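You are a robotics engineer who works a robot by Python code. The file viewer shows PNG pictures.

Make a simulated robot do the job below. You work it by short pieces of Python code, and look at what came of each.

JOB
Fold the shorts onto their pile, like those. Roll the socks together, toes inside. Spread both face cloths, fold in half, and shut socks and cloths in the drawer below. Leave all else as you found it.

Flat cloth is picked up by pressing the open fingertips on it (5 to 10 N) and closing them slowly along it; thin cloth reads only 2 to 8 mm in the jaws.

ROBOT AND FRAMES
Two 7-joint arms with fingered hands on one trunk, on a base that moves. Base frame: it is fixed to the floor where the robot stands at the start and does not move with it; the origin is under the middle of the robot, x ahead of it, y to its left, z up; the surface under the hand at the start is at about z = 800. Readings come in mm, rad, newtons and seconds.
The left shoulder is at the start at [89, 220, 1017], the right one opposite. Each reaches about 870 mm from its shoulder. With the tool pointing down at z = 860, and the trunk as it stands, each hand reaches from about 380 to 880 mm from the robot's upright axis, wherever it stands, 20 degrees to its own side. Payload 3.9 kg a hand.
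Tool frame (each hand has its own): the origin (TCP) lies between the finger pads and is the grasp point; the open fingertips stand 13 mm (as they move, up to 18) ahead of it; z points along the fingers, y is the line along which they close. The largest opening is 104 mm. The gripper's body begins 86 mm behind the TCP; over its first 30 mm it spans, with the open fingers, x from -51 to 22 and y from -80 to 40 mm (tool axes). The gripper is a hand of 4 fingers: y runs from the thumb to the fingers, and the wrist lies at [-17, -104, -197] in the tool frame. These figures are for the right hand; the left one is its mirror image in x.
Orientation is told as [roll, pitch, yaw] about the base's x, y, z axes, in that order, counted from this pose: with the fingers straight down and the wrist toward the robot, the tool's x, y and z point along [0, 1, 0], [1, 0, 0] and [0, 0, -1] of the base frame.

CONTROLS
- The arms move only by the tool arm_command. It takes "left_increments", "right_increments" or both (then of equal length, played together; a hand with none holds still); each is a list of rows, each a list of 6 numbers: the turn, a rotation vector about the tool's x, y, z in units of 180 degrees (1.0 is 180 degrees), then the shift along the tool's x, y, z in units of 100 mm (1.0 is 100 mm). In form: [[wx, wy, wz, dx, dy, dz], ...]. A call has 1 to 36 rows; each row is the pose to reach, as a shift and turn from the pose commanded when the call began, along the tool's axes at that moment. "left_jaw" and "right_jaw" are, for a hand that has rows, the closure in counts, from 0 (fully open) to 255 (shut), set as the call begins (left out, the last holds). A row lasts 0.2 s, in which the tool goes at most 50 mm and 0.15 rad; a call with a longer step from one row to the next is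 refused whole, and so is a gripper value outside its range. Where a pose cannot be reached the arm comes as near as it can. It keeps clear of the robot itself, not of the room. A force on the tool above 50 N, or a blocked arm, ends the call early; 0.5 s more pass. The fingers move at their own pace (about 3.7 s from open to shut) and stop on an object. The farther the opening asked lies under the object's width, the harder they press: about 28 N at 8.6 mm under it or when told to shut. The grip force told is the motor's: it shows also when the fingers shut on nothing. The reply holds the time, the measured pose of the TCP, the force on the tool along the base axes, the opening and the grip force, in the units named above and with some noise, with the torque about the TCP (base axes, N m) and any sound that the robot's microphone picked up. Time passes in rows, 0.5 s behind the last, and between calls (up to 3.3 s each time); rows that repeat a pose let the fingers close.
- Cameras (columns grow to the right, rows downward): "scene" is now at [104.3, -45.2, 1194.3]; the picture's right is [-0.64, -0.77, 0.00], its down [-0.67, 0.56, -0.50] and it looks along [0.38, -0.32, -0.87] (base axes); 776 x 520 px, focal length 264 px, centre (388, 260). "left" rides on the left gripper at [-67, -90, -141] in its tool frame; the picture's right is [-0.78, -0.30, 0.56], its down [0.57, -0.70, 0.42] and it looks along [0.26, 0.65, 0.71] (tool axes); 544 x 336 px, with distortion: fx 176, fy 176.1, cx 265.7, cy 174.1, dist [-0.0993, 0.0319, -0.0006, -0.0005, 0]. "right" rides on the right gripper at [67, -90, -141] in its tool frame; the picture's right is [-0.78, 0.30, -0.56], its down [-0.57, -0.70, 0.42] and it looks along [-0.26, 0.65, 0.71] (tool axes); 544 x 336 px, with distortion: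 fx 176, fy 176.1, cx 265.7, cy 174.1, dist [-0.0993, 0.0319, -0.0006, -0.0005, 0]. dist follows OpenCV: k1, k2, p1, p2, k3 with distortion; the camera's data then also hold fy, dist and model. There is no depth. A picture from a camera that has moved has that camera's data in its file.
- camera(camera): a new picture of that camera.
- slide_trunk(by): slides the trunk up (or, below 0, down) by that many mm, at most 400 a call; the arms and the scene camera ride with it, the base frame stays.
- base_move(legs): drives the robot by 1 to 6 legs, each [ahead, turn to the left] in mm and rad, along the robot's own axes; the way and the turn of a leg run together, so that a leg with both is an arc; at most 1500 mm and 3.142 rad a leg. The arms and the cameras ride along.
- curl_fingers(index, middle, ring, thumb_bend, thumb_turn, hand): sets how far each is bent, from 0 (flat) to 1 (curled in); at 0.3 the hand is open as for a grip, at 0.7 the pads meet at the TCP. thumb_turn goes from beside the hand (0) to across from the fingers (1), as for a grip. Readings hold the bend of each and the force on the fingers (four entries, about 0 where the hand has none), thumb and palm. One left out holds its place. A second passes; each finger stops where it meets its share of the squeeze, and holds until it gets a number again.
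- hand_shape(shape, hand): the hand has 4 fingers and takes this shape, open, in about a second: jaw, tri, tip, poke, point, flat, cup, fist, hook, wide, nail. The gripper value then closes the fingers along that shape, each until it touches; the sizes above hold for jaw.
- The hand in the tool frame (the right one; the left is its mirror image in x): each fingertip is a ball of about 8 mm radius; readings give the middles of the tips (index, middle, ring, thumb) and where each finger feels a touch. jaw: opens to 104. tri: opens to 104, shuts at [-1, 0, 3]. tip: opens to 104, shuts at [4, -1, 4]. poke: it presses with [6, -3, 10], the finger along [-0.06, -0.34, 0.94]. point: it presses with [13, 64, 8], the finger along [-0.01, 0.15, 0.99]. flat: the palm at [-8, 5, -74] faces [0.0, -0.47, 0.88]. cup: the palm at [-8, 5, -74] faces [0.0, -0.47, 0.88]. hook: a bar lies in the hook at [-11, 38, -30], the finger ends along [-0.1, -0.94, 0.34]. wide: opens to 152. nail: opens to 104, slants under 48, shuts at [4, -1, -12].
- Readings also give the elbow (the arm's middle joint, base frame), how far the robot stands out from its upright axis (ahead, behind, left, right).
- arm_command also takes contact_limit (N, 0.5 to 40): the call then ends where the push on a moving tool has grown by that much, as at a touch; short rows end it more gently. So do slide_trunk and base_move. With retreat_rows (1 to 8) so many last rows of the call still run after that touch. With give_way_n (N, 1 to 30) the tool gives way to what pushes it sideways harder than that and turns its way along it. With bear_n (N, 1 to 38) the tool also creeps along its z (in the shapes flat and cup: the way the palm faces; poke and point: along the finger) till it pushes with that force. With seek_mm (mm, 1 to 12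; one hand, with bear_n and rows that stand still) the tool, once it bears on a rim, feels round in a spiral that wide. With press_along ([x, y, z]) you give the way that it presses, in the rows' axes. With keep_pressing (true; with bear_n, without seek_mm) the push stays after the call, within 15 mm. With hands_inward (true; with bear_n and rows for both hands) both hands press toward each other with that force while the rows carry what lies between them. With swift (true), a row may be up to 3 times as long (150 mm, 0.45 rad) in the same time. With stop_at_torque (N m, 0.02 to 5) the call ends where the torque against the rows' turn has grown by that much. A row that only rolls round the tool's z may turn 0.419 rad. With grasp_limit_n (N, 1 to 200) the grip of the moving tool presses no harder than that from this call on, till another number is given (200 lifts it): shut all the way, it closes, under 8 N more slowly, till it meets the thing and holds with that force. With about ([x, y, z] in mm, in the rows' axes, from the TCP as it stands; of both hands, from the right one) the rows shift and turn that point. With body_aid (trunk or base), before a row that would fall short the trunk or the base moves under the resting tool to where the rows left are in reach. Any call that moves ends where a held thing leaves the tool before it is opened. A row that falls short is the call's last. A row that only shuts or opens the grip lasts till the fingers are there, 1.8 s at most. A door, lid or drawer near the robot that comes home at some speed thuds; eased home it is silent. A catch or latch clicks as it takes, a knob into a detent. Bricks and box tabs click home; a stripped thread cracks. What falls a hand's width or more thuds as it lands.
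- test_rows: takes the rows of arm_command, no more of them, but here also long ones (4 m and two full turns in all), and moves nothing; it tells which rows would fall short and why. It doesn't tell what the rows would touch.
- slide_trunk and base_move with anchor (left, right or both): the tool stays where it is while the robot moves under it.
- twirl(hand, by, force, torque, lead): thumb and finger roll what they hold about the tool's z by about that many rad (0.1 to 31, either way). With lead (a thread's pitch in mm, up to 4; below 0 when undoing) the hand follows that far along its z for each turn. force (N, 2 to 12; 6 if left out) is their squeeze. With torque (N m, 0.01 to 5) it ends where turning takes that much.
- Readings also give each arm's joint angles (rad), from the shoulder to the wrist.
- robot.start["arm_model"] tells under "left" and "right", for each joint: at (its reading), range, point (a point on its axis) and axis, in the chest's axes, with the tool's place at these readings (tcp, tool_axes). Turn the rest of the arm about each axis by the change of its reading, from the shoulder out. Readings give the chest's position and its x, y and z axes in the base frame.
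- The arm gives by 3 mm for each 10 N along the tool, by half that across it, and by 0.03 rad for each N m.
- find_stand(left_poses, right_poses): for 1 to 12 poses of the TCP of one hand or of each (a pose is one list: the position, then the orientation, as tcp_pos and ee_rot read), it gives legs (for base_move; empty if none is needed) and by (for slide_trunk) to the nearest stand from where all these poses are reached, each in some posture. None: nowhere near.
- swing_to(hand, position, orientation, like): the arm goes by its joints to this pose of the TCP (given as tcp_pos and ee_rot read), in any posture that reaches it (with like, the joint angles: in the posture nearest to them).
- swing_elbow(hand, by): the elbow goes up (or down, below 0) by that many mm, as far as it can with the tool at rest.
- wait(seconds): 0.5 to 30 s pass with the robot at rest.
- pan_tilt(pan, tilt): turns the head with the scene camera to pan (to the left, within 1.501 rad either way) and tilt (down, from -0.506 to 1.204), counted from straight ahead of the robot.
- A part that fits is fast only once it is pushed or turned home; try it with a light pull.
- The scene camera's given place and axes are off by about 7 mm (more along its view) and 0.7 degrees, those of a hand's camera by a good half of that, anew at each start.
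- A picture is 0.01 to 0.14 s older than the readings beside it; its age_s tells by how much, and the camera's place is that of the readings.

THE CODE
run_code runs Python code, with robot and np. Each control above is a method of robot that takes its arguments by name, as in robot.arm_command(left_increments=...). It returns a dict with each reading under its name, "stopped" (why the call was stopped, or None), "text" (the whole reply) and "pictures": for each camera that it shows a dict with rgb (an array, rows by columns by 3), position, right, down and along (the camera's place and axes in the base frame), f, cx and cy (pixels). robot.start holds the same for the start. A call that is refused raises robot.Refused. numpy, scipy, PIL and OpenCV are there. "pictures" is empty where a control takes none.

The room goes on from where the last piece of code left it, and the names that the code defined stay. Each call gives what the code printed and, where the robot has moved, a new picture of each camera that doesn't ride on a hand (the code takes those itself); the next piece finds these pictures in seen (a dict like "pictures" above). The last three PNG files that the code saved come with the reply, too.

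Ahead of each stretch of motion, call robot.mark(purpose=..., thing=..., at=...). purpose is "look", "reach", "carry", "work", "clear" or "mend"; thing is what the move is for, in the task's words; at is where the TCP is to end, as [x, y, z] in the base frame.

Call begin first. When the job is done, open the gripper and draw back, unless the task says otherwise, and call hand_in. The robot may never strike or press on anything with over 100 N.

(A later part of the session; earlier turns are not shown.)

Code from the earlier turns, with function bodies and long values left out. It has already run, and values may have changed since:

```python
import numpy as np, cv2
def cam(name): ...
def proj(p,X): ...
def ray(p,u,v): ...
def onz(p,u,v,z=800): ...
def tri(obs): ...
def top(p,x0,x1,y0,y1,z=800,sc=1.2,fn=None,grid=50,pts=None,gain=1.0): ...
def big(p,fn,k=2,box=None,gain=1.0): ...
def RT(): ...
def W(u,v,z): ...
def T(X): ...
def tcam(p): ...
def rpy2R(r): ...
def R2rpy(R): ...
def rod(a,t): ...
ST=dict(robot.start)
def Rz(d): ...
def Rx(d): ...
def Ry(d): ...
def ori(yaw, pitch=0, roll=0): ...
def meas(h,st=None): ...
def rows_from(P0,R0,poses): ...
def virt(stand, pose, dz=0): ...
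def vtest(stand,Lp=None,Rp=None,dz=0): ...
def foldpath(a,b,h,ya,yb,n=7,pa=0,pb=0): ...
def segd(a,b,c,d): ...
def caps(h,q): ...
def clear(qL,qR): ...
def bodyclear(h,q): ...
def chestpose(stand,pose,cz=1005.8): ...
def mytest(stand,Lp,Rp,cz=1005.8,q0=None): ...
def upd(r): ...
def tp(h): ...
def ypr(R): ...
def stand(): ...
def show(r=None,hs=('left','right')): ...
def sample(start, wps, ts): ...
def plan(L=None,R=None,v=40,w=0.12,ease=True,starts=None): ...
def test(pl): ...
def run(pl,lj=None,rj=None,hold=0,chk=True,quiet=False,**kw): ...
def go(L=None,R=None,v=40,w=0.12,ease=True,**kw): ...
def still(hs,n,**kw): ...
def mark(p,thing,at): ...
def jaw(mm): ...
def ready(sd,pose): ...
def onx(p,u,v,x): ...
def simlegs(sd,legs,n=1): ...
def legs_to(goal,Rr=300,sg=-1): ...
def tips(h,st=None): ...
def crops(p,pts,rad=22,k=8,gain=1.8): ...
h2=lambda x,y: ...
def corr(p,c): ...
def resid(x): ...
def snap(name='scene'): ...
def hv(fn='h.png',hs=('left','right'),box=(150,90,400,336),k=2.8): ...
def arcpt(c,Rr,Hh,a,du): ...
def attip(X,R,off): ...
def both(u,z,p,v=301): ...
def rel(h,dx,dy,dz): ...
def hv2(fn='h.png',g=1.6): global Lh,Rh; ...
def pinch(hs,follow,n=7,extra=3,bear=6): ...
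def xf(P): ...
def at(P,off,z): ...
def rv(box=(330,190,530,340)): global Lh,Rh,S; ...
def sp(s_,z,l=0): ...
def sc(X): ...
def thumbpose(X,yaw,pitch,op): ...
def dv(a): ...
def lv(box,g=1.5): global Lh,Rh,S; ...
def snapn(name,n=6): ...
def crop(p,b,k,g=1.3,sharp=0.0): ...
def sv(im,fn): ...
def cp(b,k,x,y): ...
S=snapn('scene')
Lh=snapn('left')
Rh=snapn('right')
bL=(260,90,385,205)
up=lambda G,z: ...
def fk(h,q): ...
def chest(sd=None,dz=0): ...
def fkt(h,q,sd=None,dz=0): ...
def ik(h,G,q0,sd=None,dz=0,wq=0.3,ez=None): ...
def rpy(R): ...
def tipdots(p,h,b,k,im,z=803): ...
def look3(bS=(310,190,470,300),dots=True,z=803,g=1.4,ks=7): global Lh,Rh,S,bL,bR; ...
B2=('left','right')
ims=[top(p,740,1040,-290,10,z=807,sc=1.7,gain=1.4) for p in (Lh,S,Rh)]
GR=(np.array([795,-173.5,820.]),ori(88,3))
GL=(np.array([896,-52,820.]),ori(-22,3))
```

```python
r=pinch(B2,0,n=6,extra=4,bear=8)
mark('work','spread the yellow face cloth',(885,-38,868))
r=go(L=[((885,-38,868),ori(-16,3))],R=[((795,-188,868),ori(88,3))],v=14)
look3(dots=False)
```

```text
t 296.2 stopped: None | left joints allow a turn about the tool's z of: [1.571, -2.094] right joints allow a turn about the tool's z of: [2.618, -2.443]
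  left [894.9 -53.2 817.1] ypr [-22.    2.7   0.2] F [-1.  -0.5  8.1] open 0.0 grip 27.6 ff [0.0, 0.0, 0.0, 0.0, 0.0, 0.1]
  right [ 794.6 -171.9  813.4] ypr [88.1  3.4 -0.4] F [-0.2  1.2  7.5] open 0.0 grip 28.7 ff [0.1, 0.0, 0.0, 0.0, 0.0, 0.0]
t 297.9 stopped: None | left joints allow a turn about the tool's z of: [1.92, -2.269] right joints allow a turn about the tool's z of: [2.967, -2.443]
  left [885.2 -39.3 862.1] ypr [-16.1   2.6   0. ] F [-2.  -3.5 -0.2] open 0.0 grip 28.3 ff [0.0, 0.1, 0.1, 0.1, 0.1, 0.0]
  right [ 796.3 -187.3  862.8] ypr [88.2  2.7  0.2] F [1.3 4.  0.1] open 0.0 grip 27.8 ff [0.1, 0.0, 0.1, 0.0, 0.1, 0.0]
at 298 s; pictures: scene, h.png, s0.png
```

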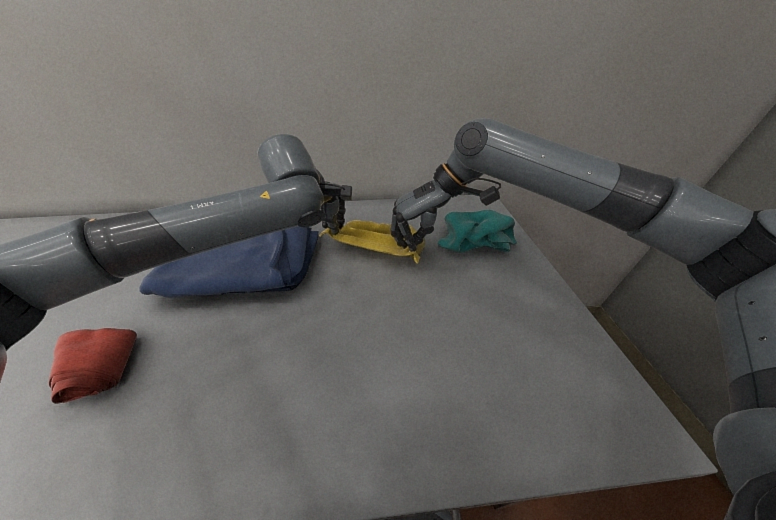

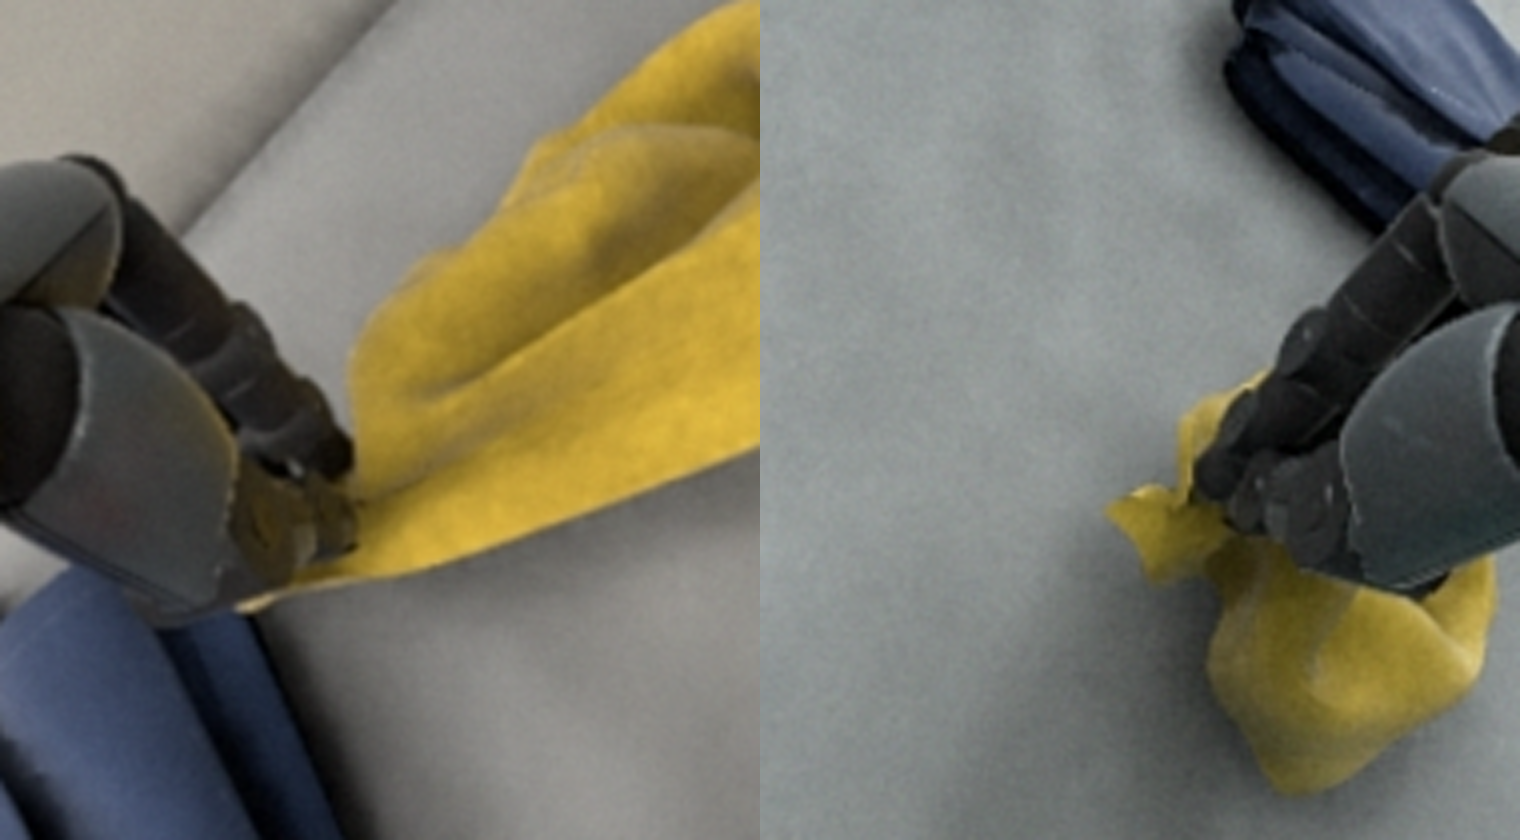

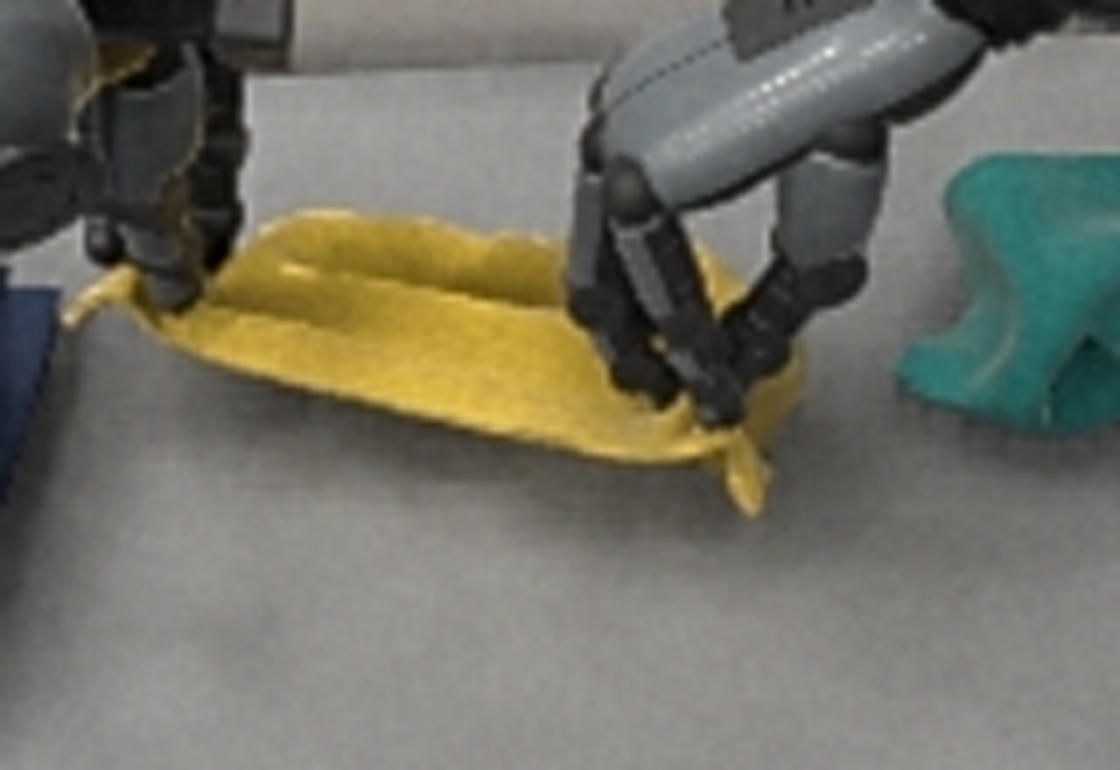

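```python
def pair(c,ang,sep): 
    c=np.array(c,float);return c+dv(ang)*sep/2,c-dv(ang)*sep/2
mark('work','spread the yellow face cloth',(740,-10,1135))
w1=pair((822,-105,950),70,166);w2=pair((775,-95,1060),84,166);w3=pair((745,-90,1135),90,167)
pl=plan(L=[(w1[0],ori(5,3)),(w2[0],ori(28,3)),(w3[0],ori(42,3))],R=[(w1[1],ori(86,3)),(w2[1],ori(84,3)),(w3[1],ori(82,3))],v=30)
r=run(pl,hold=2)
S=snapn('scene',3);big(S,'s0.png',3,box=(200,0,600,330),gain=1.4);hv2()
```

```text
t 301.5 stopped: None | left joints allow a turn about the tool's z of: [3.142, -1.047] right joints allow a turn about the tool's z of: [1.222, -0.873]
  left [ 745.4   -5.2 1134.9] ypr [42.1  3.  -0.4] F [ 0.3 -2.6 -0.1] open 0.0 grip 27.7 ff [0.0, 0.1, 0.1, 0.0, 0.0, 0.1]
  right [ 745.6 -173.5 1135.4] ypr [82.1  3.1  0.2] F [-0.5  2.6  0.2] open 0.0 grip 27.5 ff [0.1, 0.1, 0.0, 0.1, 0.0, 0.0]
at 303 s; pictures: scene, s0.png, h.png
```

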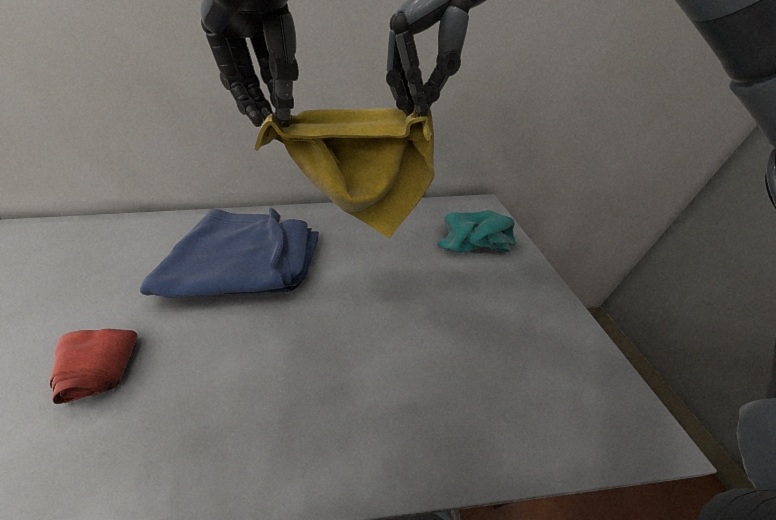

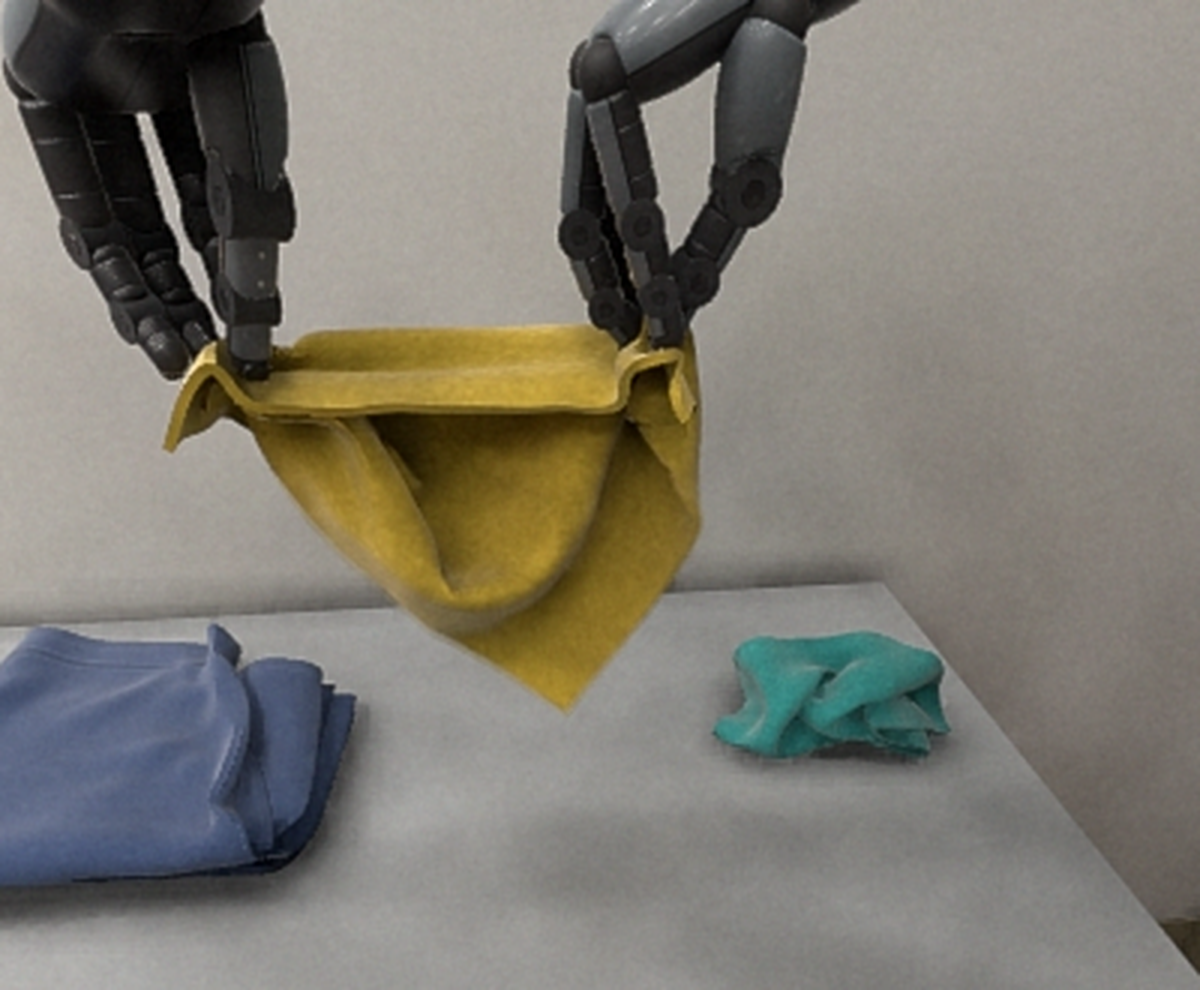

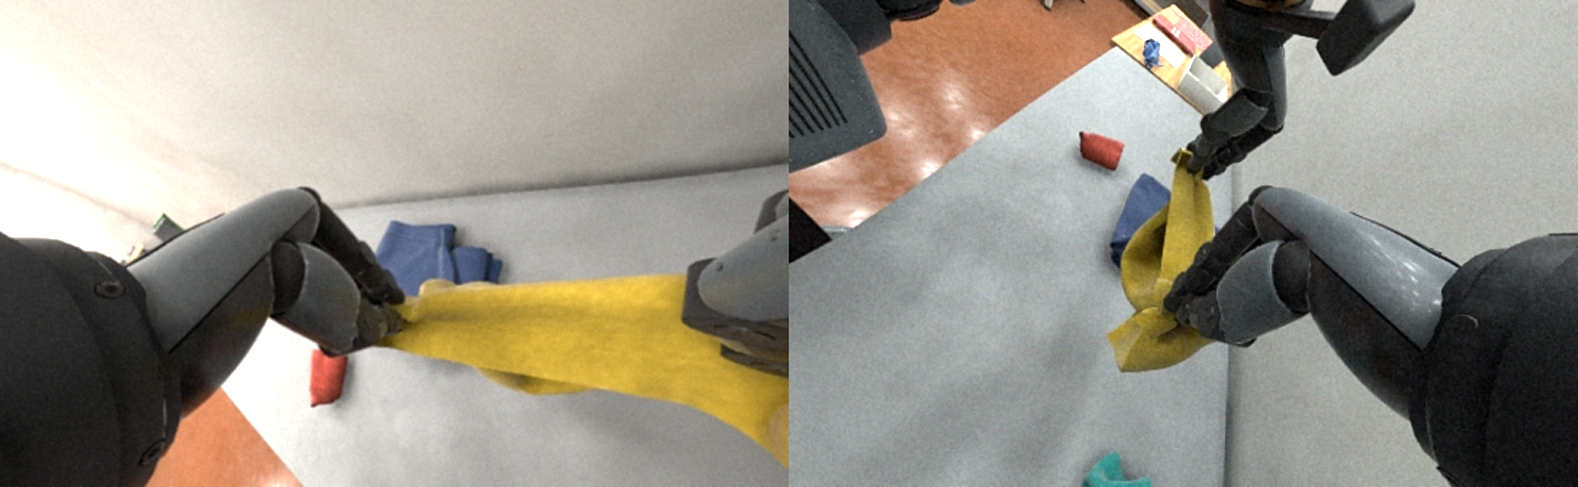

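```python
S=snapn('scene',8);Rh=snapn('right',6);Lh=snapn('left',6)
sv(crop(S,(245,85,450,245),6.5,2.0,0.8),'s0.png');sv(crop(Rh,(200,90,330,270),6,2.2,0.8),'r.png');sv(crop(Lh,(230,150,544,336),4,1.4,0.8),'l.png')
```

```text
at 303 s; pictures: s0.png, r.png, l.png
```

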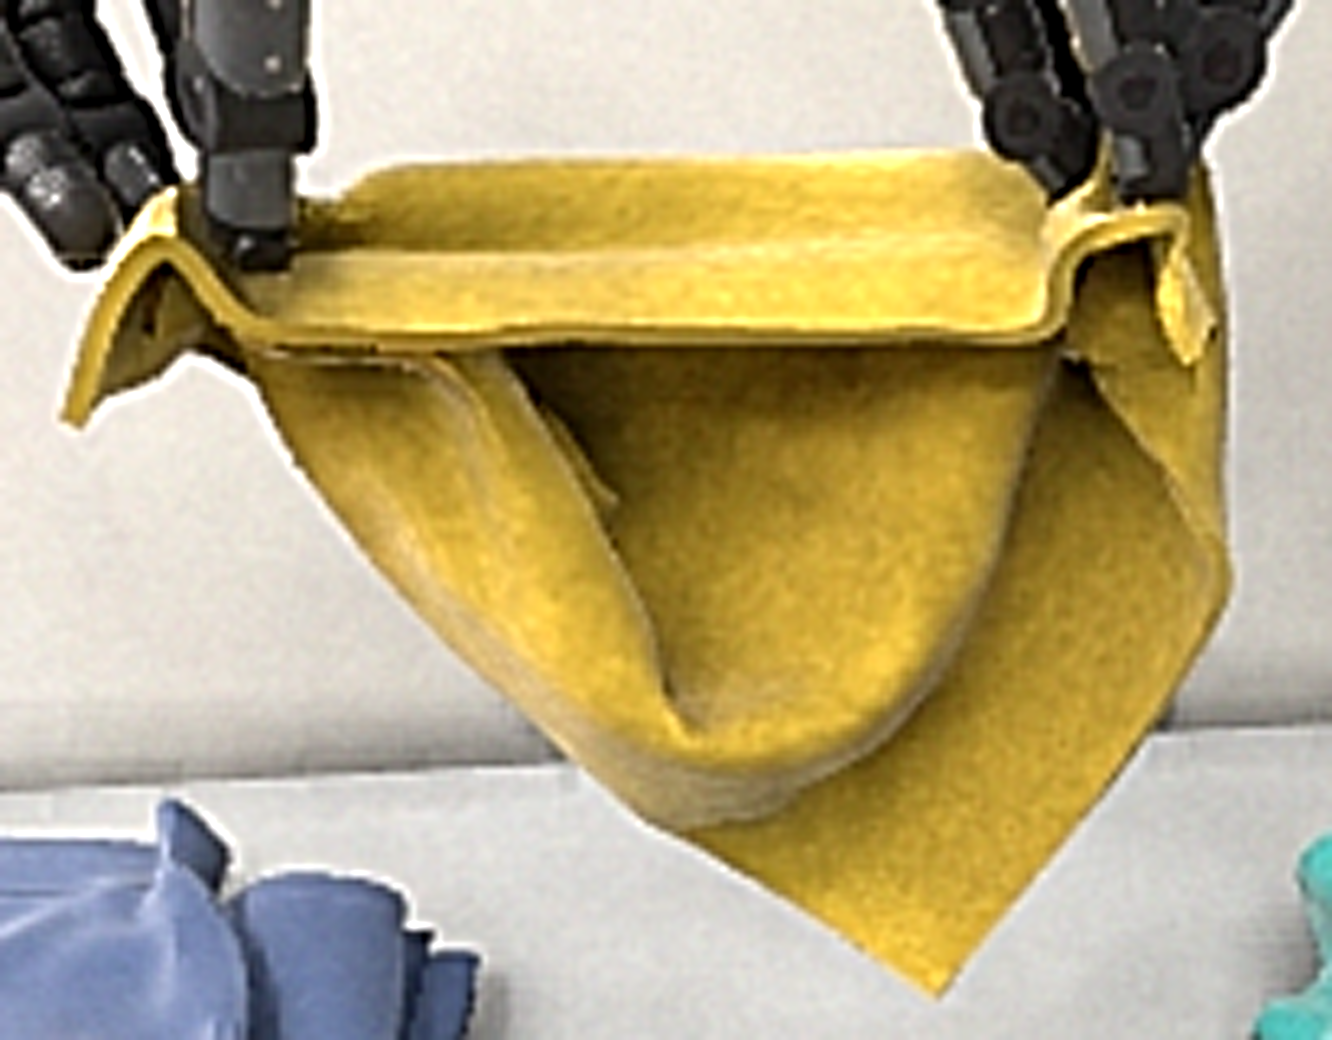

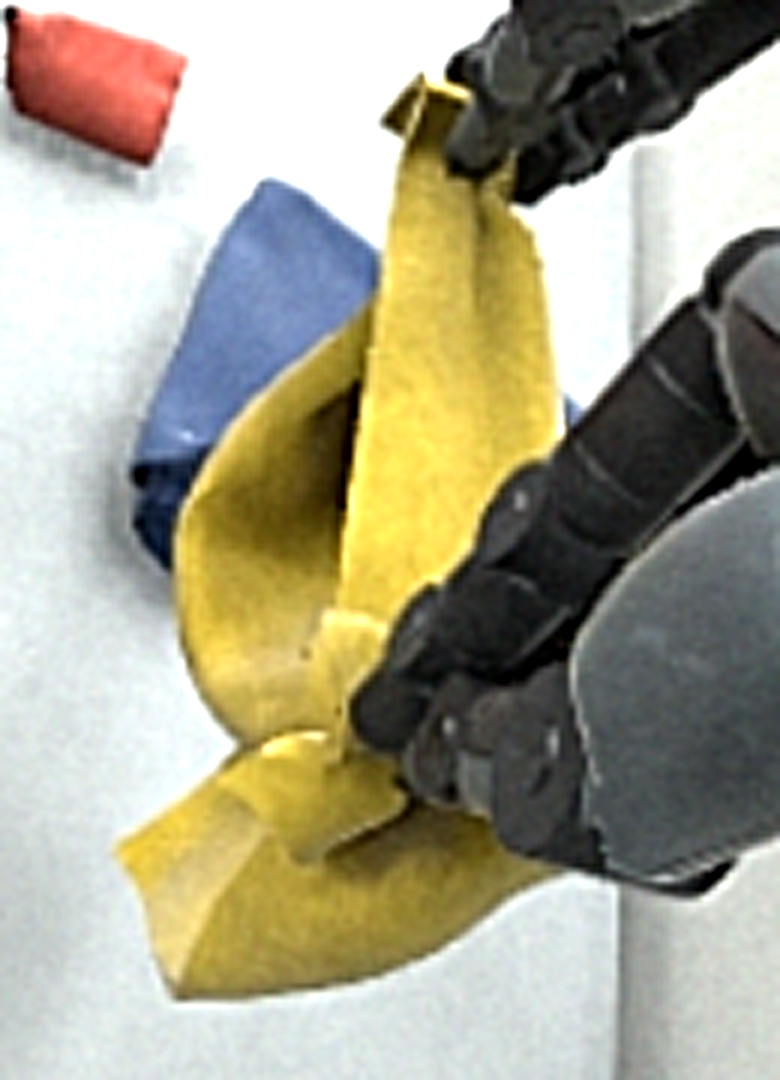

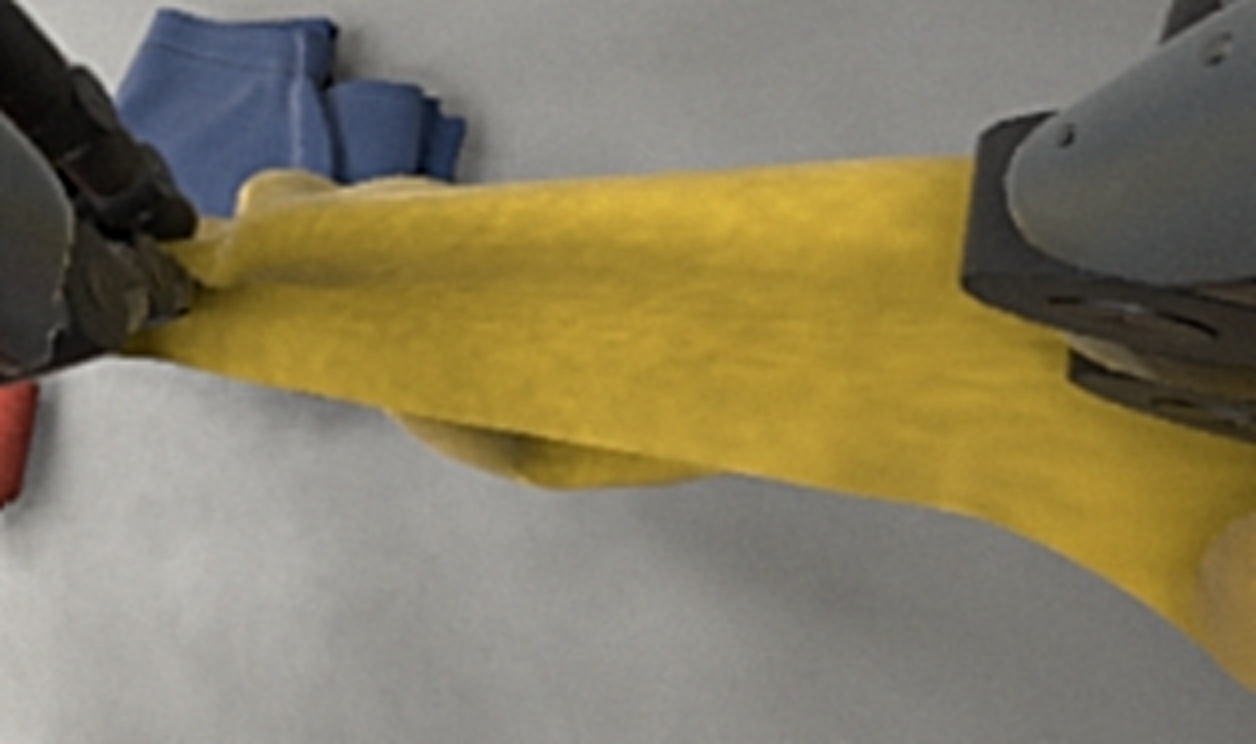

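```python
mark('mend','yellow face cloth',(750,-20,1060))
pl=plan(L=[((748,-25,1100),ori(22,0,-28)),((750,-75,1058),ori(5,0,-55))],R=[((748,-165,1175),ori(82,3)),((750,-160,1195),ori(82,3))],v=22)
pl2=plan(L=[((750,-65,1066),ori(5,0,-55)),((750,10,1060),ori(0,0,-68))],v=14,starts={'left':pl['left'][-1]})
print(test({'left':pl['left']+pl2['left'],'right':pl['right']+[pl['right'][-1]]*len(pl2['left'])}))
r=run(pl)
r=run({'left':[tp('left')]*2+pl2['left']},lj=jaw(50),hold=2)
S=snapn('scene',4);Rh=snapn('right',3);Lh=snapn('left',3)
sv(crop(S,(250,20,500,290),4,1.8,0.6),'s0.png');sv(np.hstack([crop(Lh,(140,0,480,336),2.4,1.4),crop(Rh,(100,0,400,336),2.4,1.8)]),'h.png')
```

```text
every row is in reach
t 306.1 stopped: None | left joints allow a turn about the tool's z of: [6.283, -2.269] right joints allow a turn about the tool's z of: [2.967, -0.698]
  left [ 749.8  -74.  1057.5] ypr [  5.1  -0.  -54.6] F [-2.2 -1.3 -0.1] open 0.0 grip 28.0 ff [0.0, 0.0, 0.0, 0.0, 0.1, 0.0]
  right [ 749.5 -160.7 1194.5] ypr [81.9  3.   0.1] F [0.1 0.1 0.1] open 0.0 grip 27.8 ff [0.0, 0.1, 0.0, 0.1, 0.1, 0.0]
t 310.7 stopped: None | left joints allow a turn about the tool's z of: [0.0, -2.443]
  left [ 749.8    9.  1059.3] ypr [  0.2   0.1 -68. ] F [-2.8 -2.  -0.1] open 49.9 grip 0.0 ff [0.0, 0.0, 0.0, 0.0, 0.0, 0.0]
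at 312 s; pictures: scene, s0.png, h.png
```

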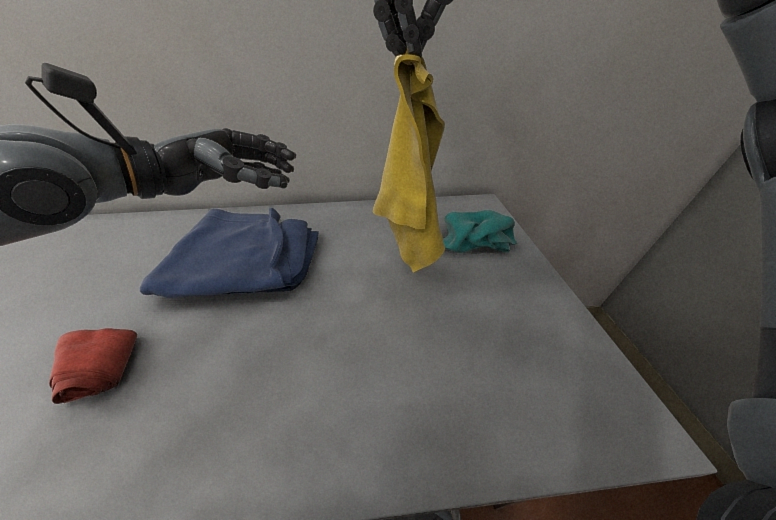

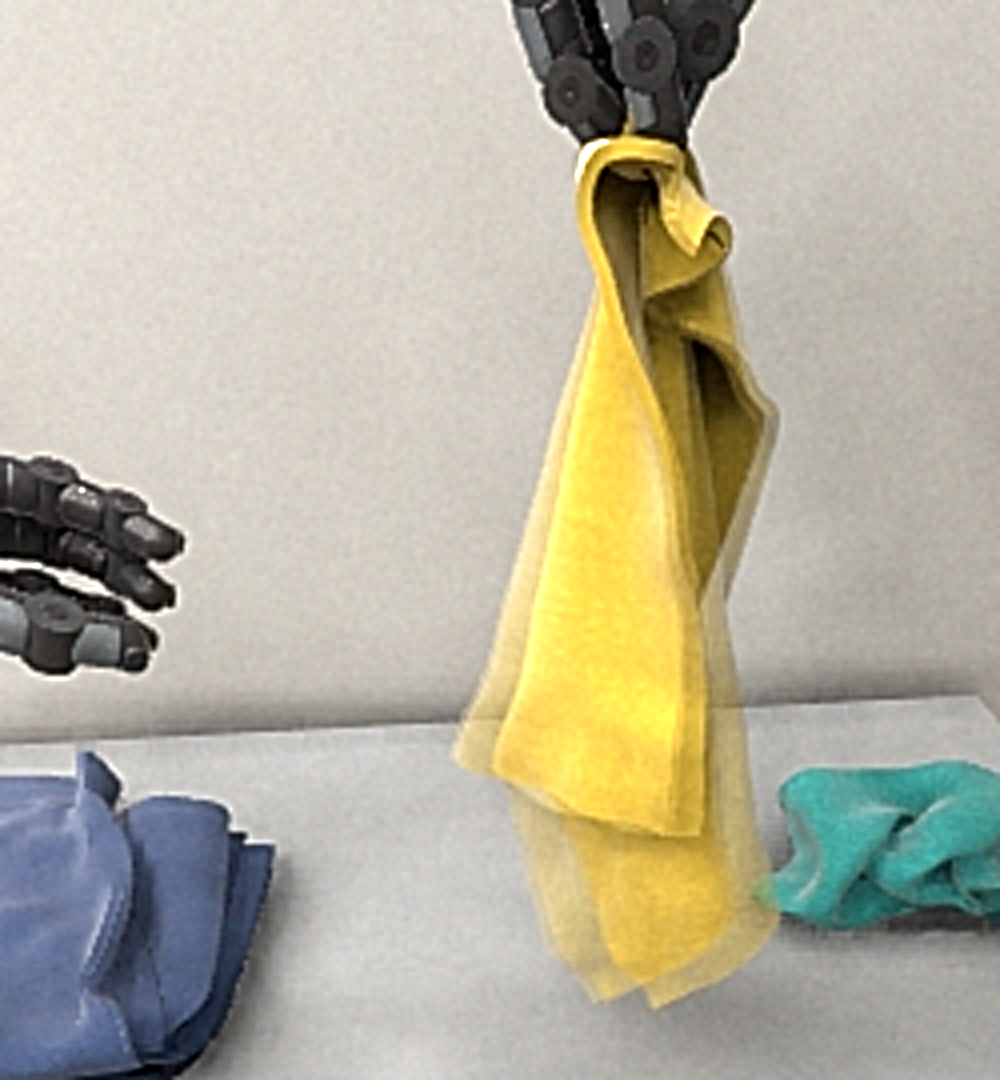

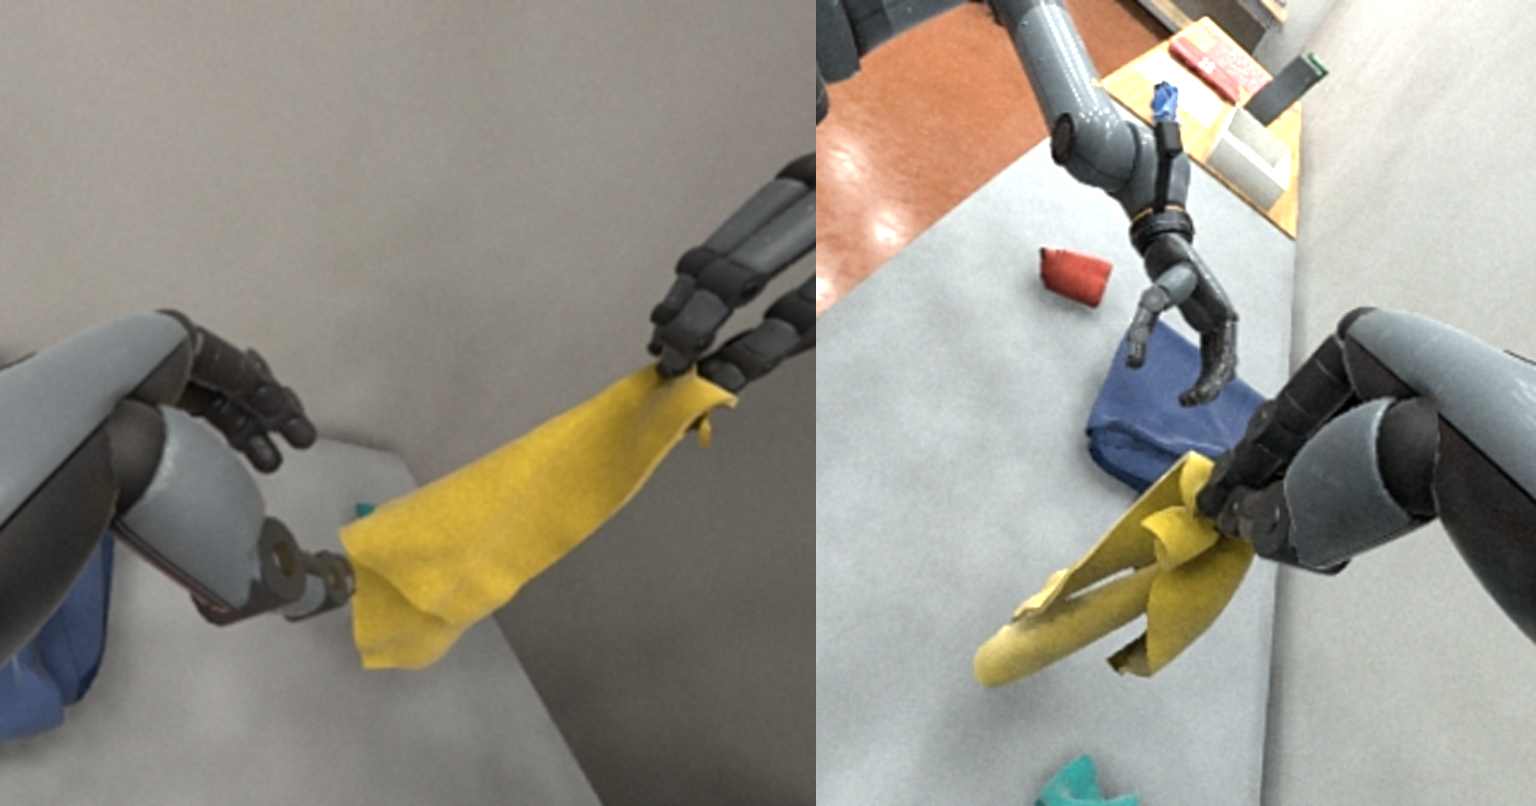

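```python
S=snapn('scene',4);Rh=snapn('right',4);Lh=snapn('left',4);print(ST['time'])
bS=(340,40,480,290);bL=(250,130,470,300);bR=(150,170,300,300)
sv(crop(S,bS,4.4,1.6,0.6),'s0.png');sv(crop(Lh,bL,5,1.4,0.6),'l.png');sv(crop(Rh,bR,7,1.8,0.6),'r.png')
```

```text
310.7
at 312 s; pictures: s0.png, l.png, r.png
```

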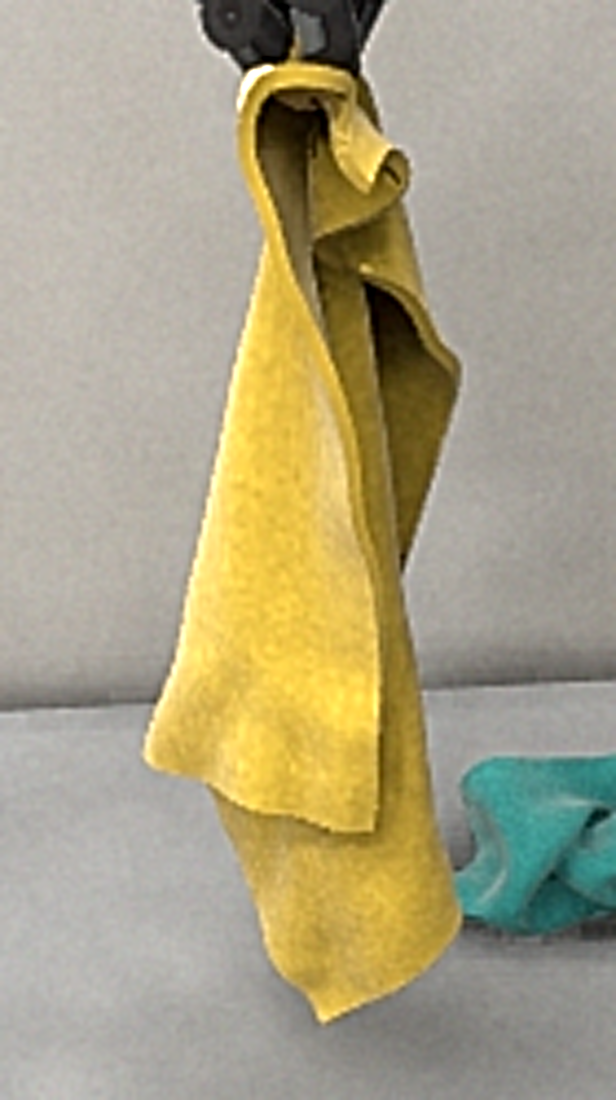

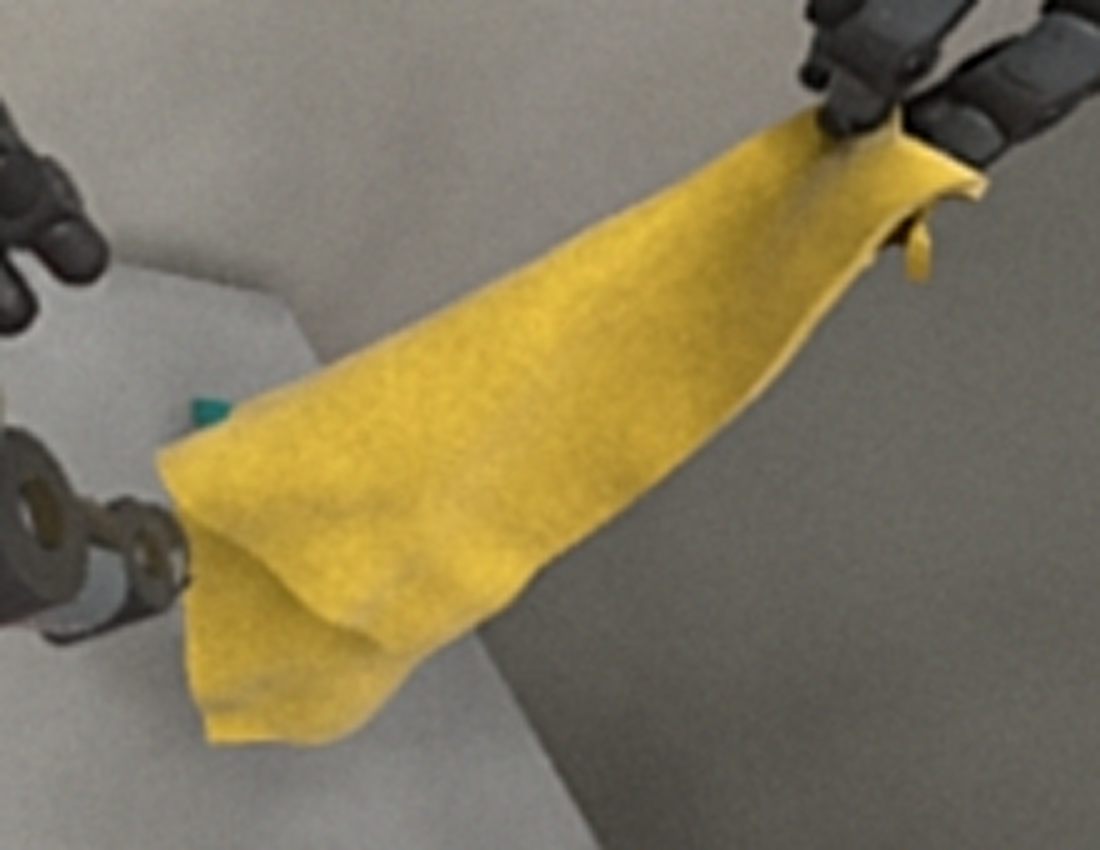

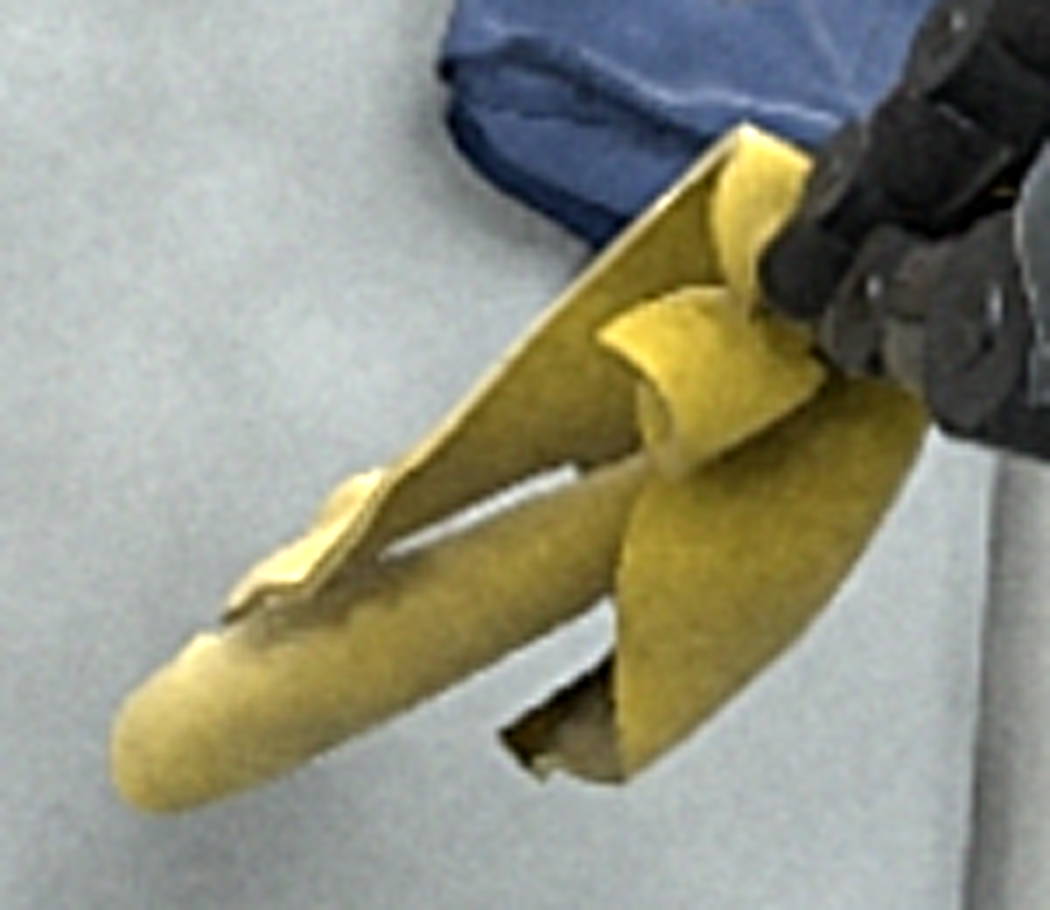

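```python
s_=lambda x,y:(S,*cp(bS,4.4,x,y));l_=lambda x,y:(Lh,*cp(bL,5,x,y));r_=lambda x,y:(Rh,*cp(bR,7,x,y))
print('A',tri([s_(375,831),l_(385,652),r_(222,618)]),tri([s_(375,831),l_(385,652)]))
print('E',tri([s_(145,762),l_(160,455)]))
print('D',tri([s_(322,1022),l_(208,742)]))
print('F',tri([s_(462,920),l_(340,738),r_(130,795)]))
def match(p1,pts1,p2,pts2):
    pts2=np.array(pts2,float);t=np.linspace(0,len(pts2)-1,200);c=np.c_[np.interp(t,range(len(pts2)),pts2[:,0]),np.interp(t,range(len(pts2)),pts2[:,1])]
    out=[]
    for a in pts1:
        res=[tri([p1(*a),p2(*b)]) for b in c];i=np.argmin([x[1][0] for x in res]);out.append(np.r_[res[i][0],res[i][1][0]])
    return np.array(out).round(1)
print(match(s_,[(378,780),(378,700),(375,600),(355,480),(325,360)],l_,[(385,652),(430,650),(500,610),(540,570),(650,490),(760,390),(850,280)]))
print(match(s_,[(330,828),(270,812),(210,785)],l_,[(385,652),(330,620),(270,565),(200,520),(160,455)]))
```

```text
A (array([ 722.7, -193.3,  959.3]), [5.277071090894288, 4.599273021557761, 2.7722134932795255]) (array([ 722.8, -195.9,  957.7]), [4.602574232165896, 4.602574232165913])
E (array([ 804.4, -116.8,  951.4]), [3.9326377526198706, 3.932637752619826])
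D (array([ 725.1, -183.3,  857.9]), [1.9376580369297147, 1.937658036929833])
F (array([ 720.5, -231.7,  902.2]), [13.964985168197918, 19.317628299950737, 7.945806842770669])
[[ 713.1 -193.7  991.9    0. ]
 [ 715.4 -191.2 1022.5    0. ]
 [ 717.1 -187.2 1057.1    0.1]
 [ 718.5 -177.9 1094.2    0.2]
 [ 721.1 -167.3 1126.9    0.3]]
[[ 855.9 -210.9  868.7    0. ]
 [ 716.  -156.   979.1    0. ]
 [ 711.4 -133.8  995.1    0. ]]
at 312 s; pictures: none, as the robot has not moved
```

```python
Rl=ori(22,0,-78)
Aexp=np.array([790-20,-175+40,967.])
pre=Aexp+[0,0,18]-Rl[:,2]*55+Rl[:,1]*10
print(pre)
mark('reach','corner of the yellow face cloth',pre)
pl=plan(L=[((752,-25,1030),ori(10,0,-73)),(pre,Rl)],R=[((770,-168,1198),ori(26,3)),((790,-175,1200),ori(-30,3))],v=25,w=0.11)
print(len(pl['left']),test(pl))
r=run(pl,lj=jaw(32),hold=2)
S=snap('scene');sv(crop(S,(280,20,500,290),4,1.8,0.6),'s0.png')
```

```text
[759.1 -81.4 996.4]
20 every row is in reach
t 316.8 stopped: None | left joints allow a turn about the tool's z of: [6.283, -1.396] right joints allow a turn about the tool's z of: [0.873, -2.443]
  left [758.2 -81.4 996.6] ypr [ 21.6  -0.3 -77.8] F [-3.3 -1.8  0.1] open 31.0 grip 0.1 ff [0.0, 0.0, 0.0, 0.1, 0.0, 0.0]
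  right [ 790.2 -175.3 1200. ] ypr [-30.    3.4  -0.2] F [ 0.  -0.3 -0.3] open 0.0 grip 27.4 ff [0.0, 0.0, 0.1, 0.1, 0.1, 0.0]
at 318 s; pictures: scene, s0.png
```

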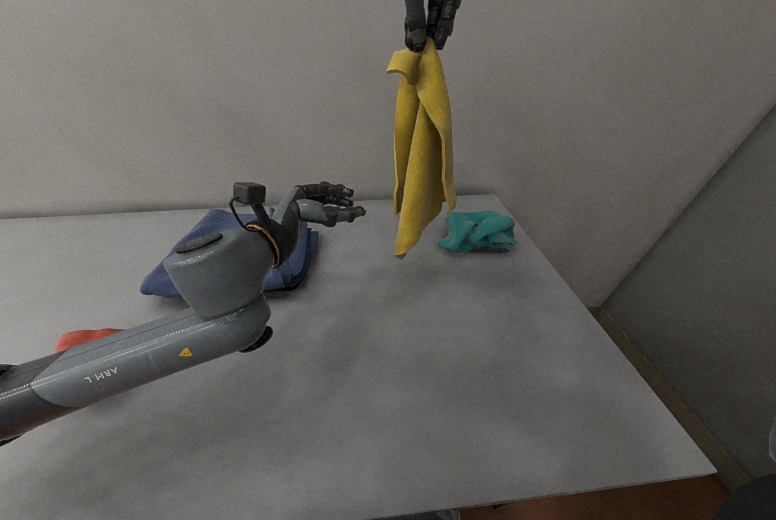

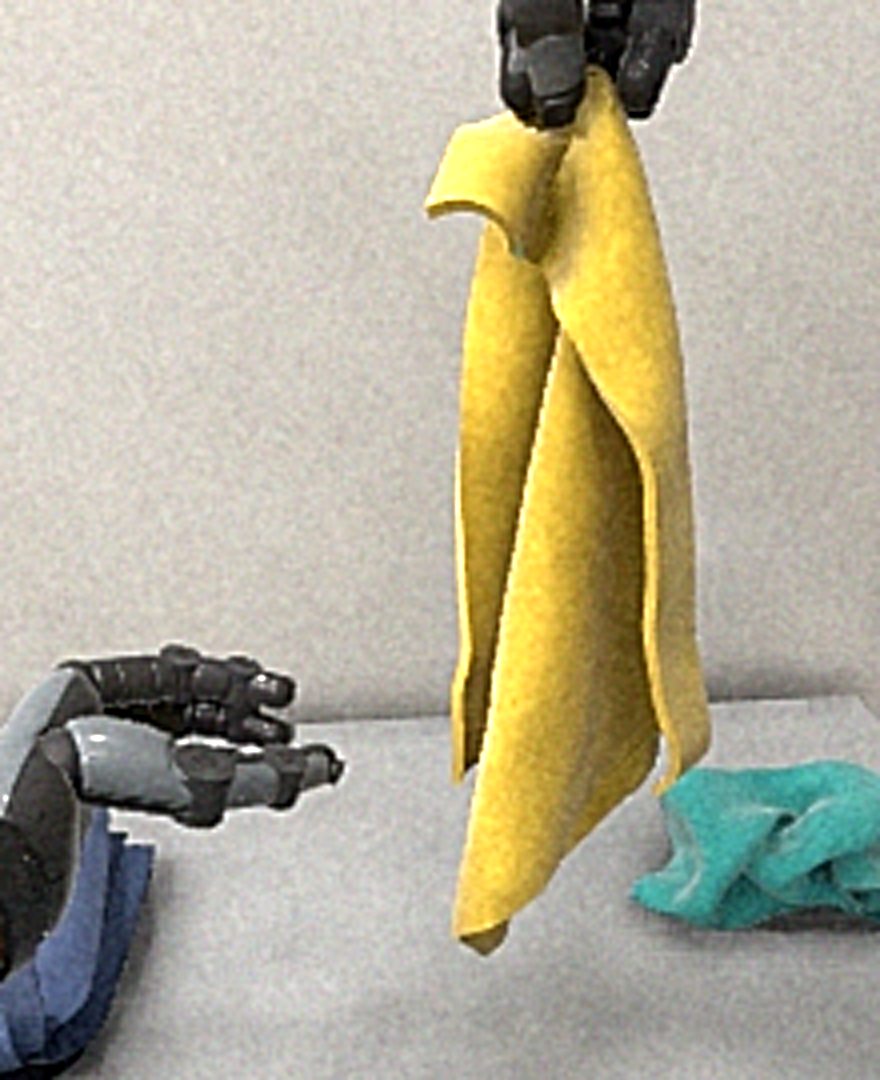

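```python
S=snapn('scene',4);Rh=snapn('right',4);Lh=snapn('left',4);print(ST['time'])
bS=(320,40,480,290);bL=(220,60,520,300);bR=(130,130,330,320)
sv(crop(S,bS,4.4,1.6,0.6),'s0.png');sv(crop(Lh,bL,4,1.4,0.6),'l.png');sv(crop(Rh,bR,5,1.8,0.6),'r.png')
```

```text
316.8
at 319 s; pictures: s0.png, l.png, r.png
```

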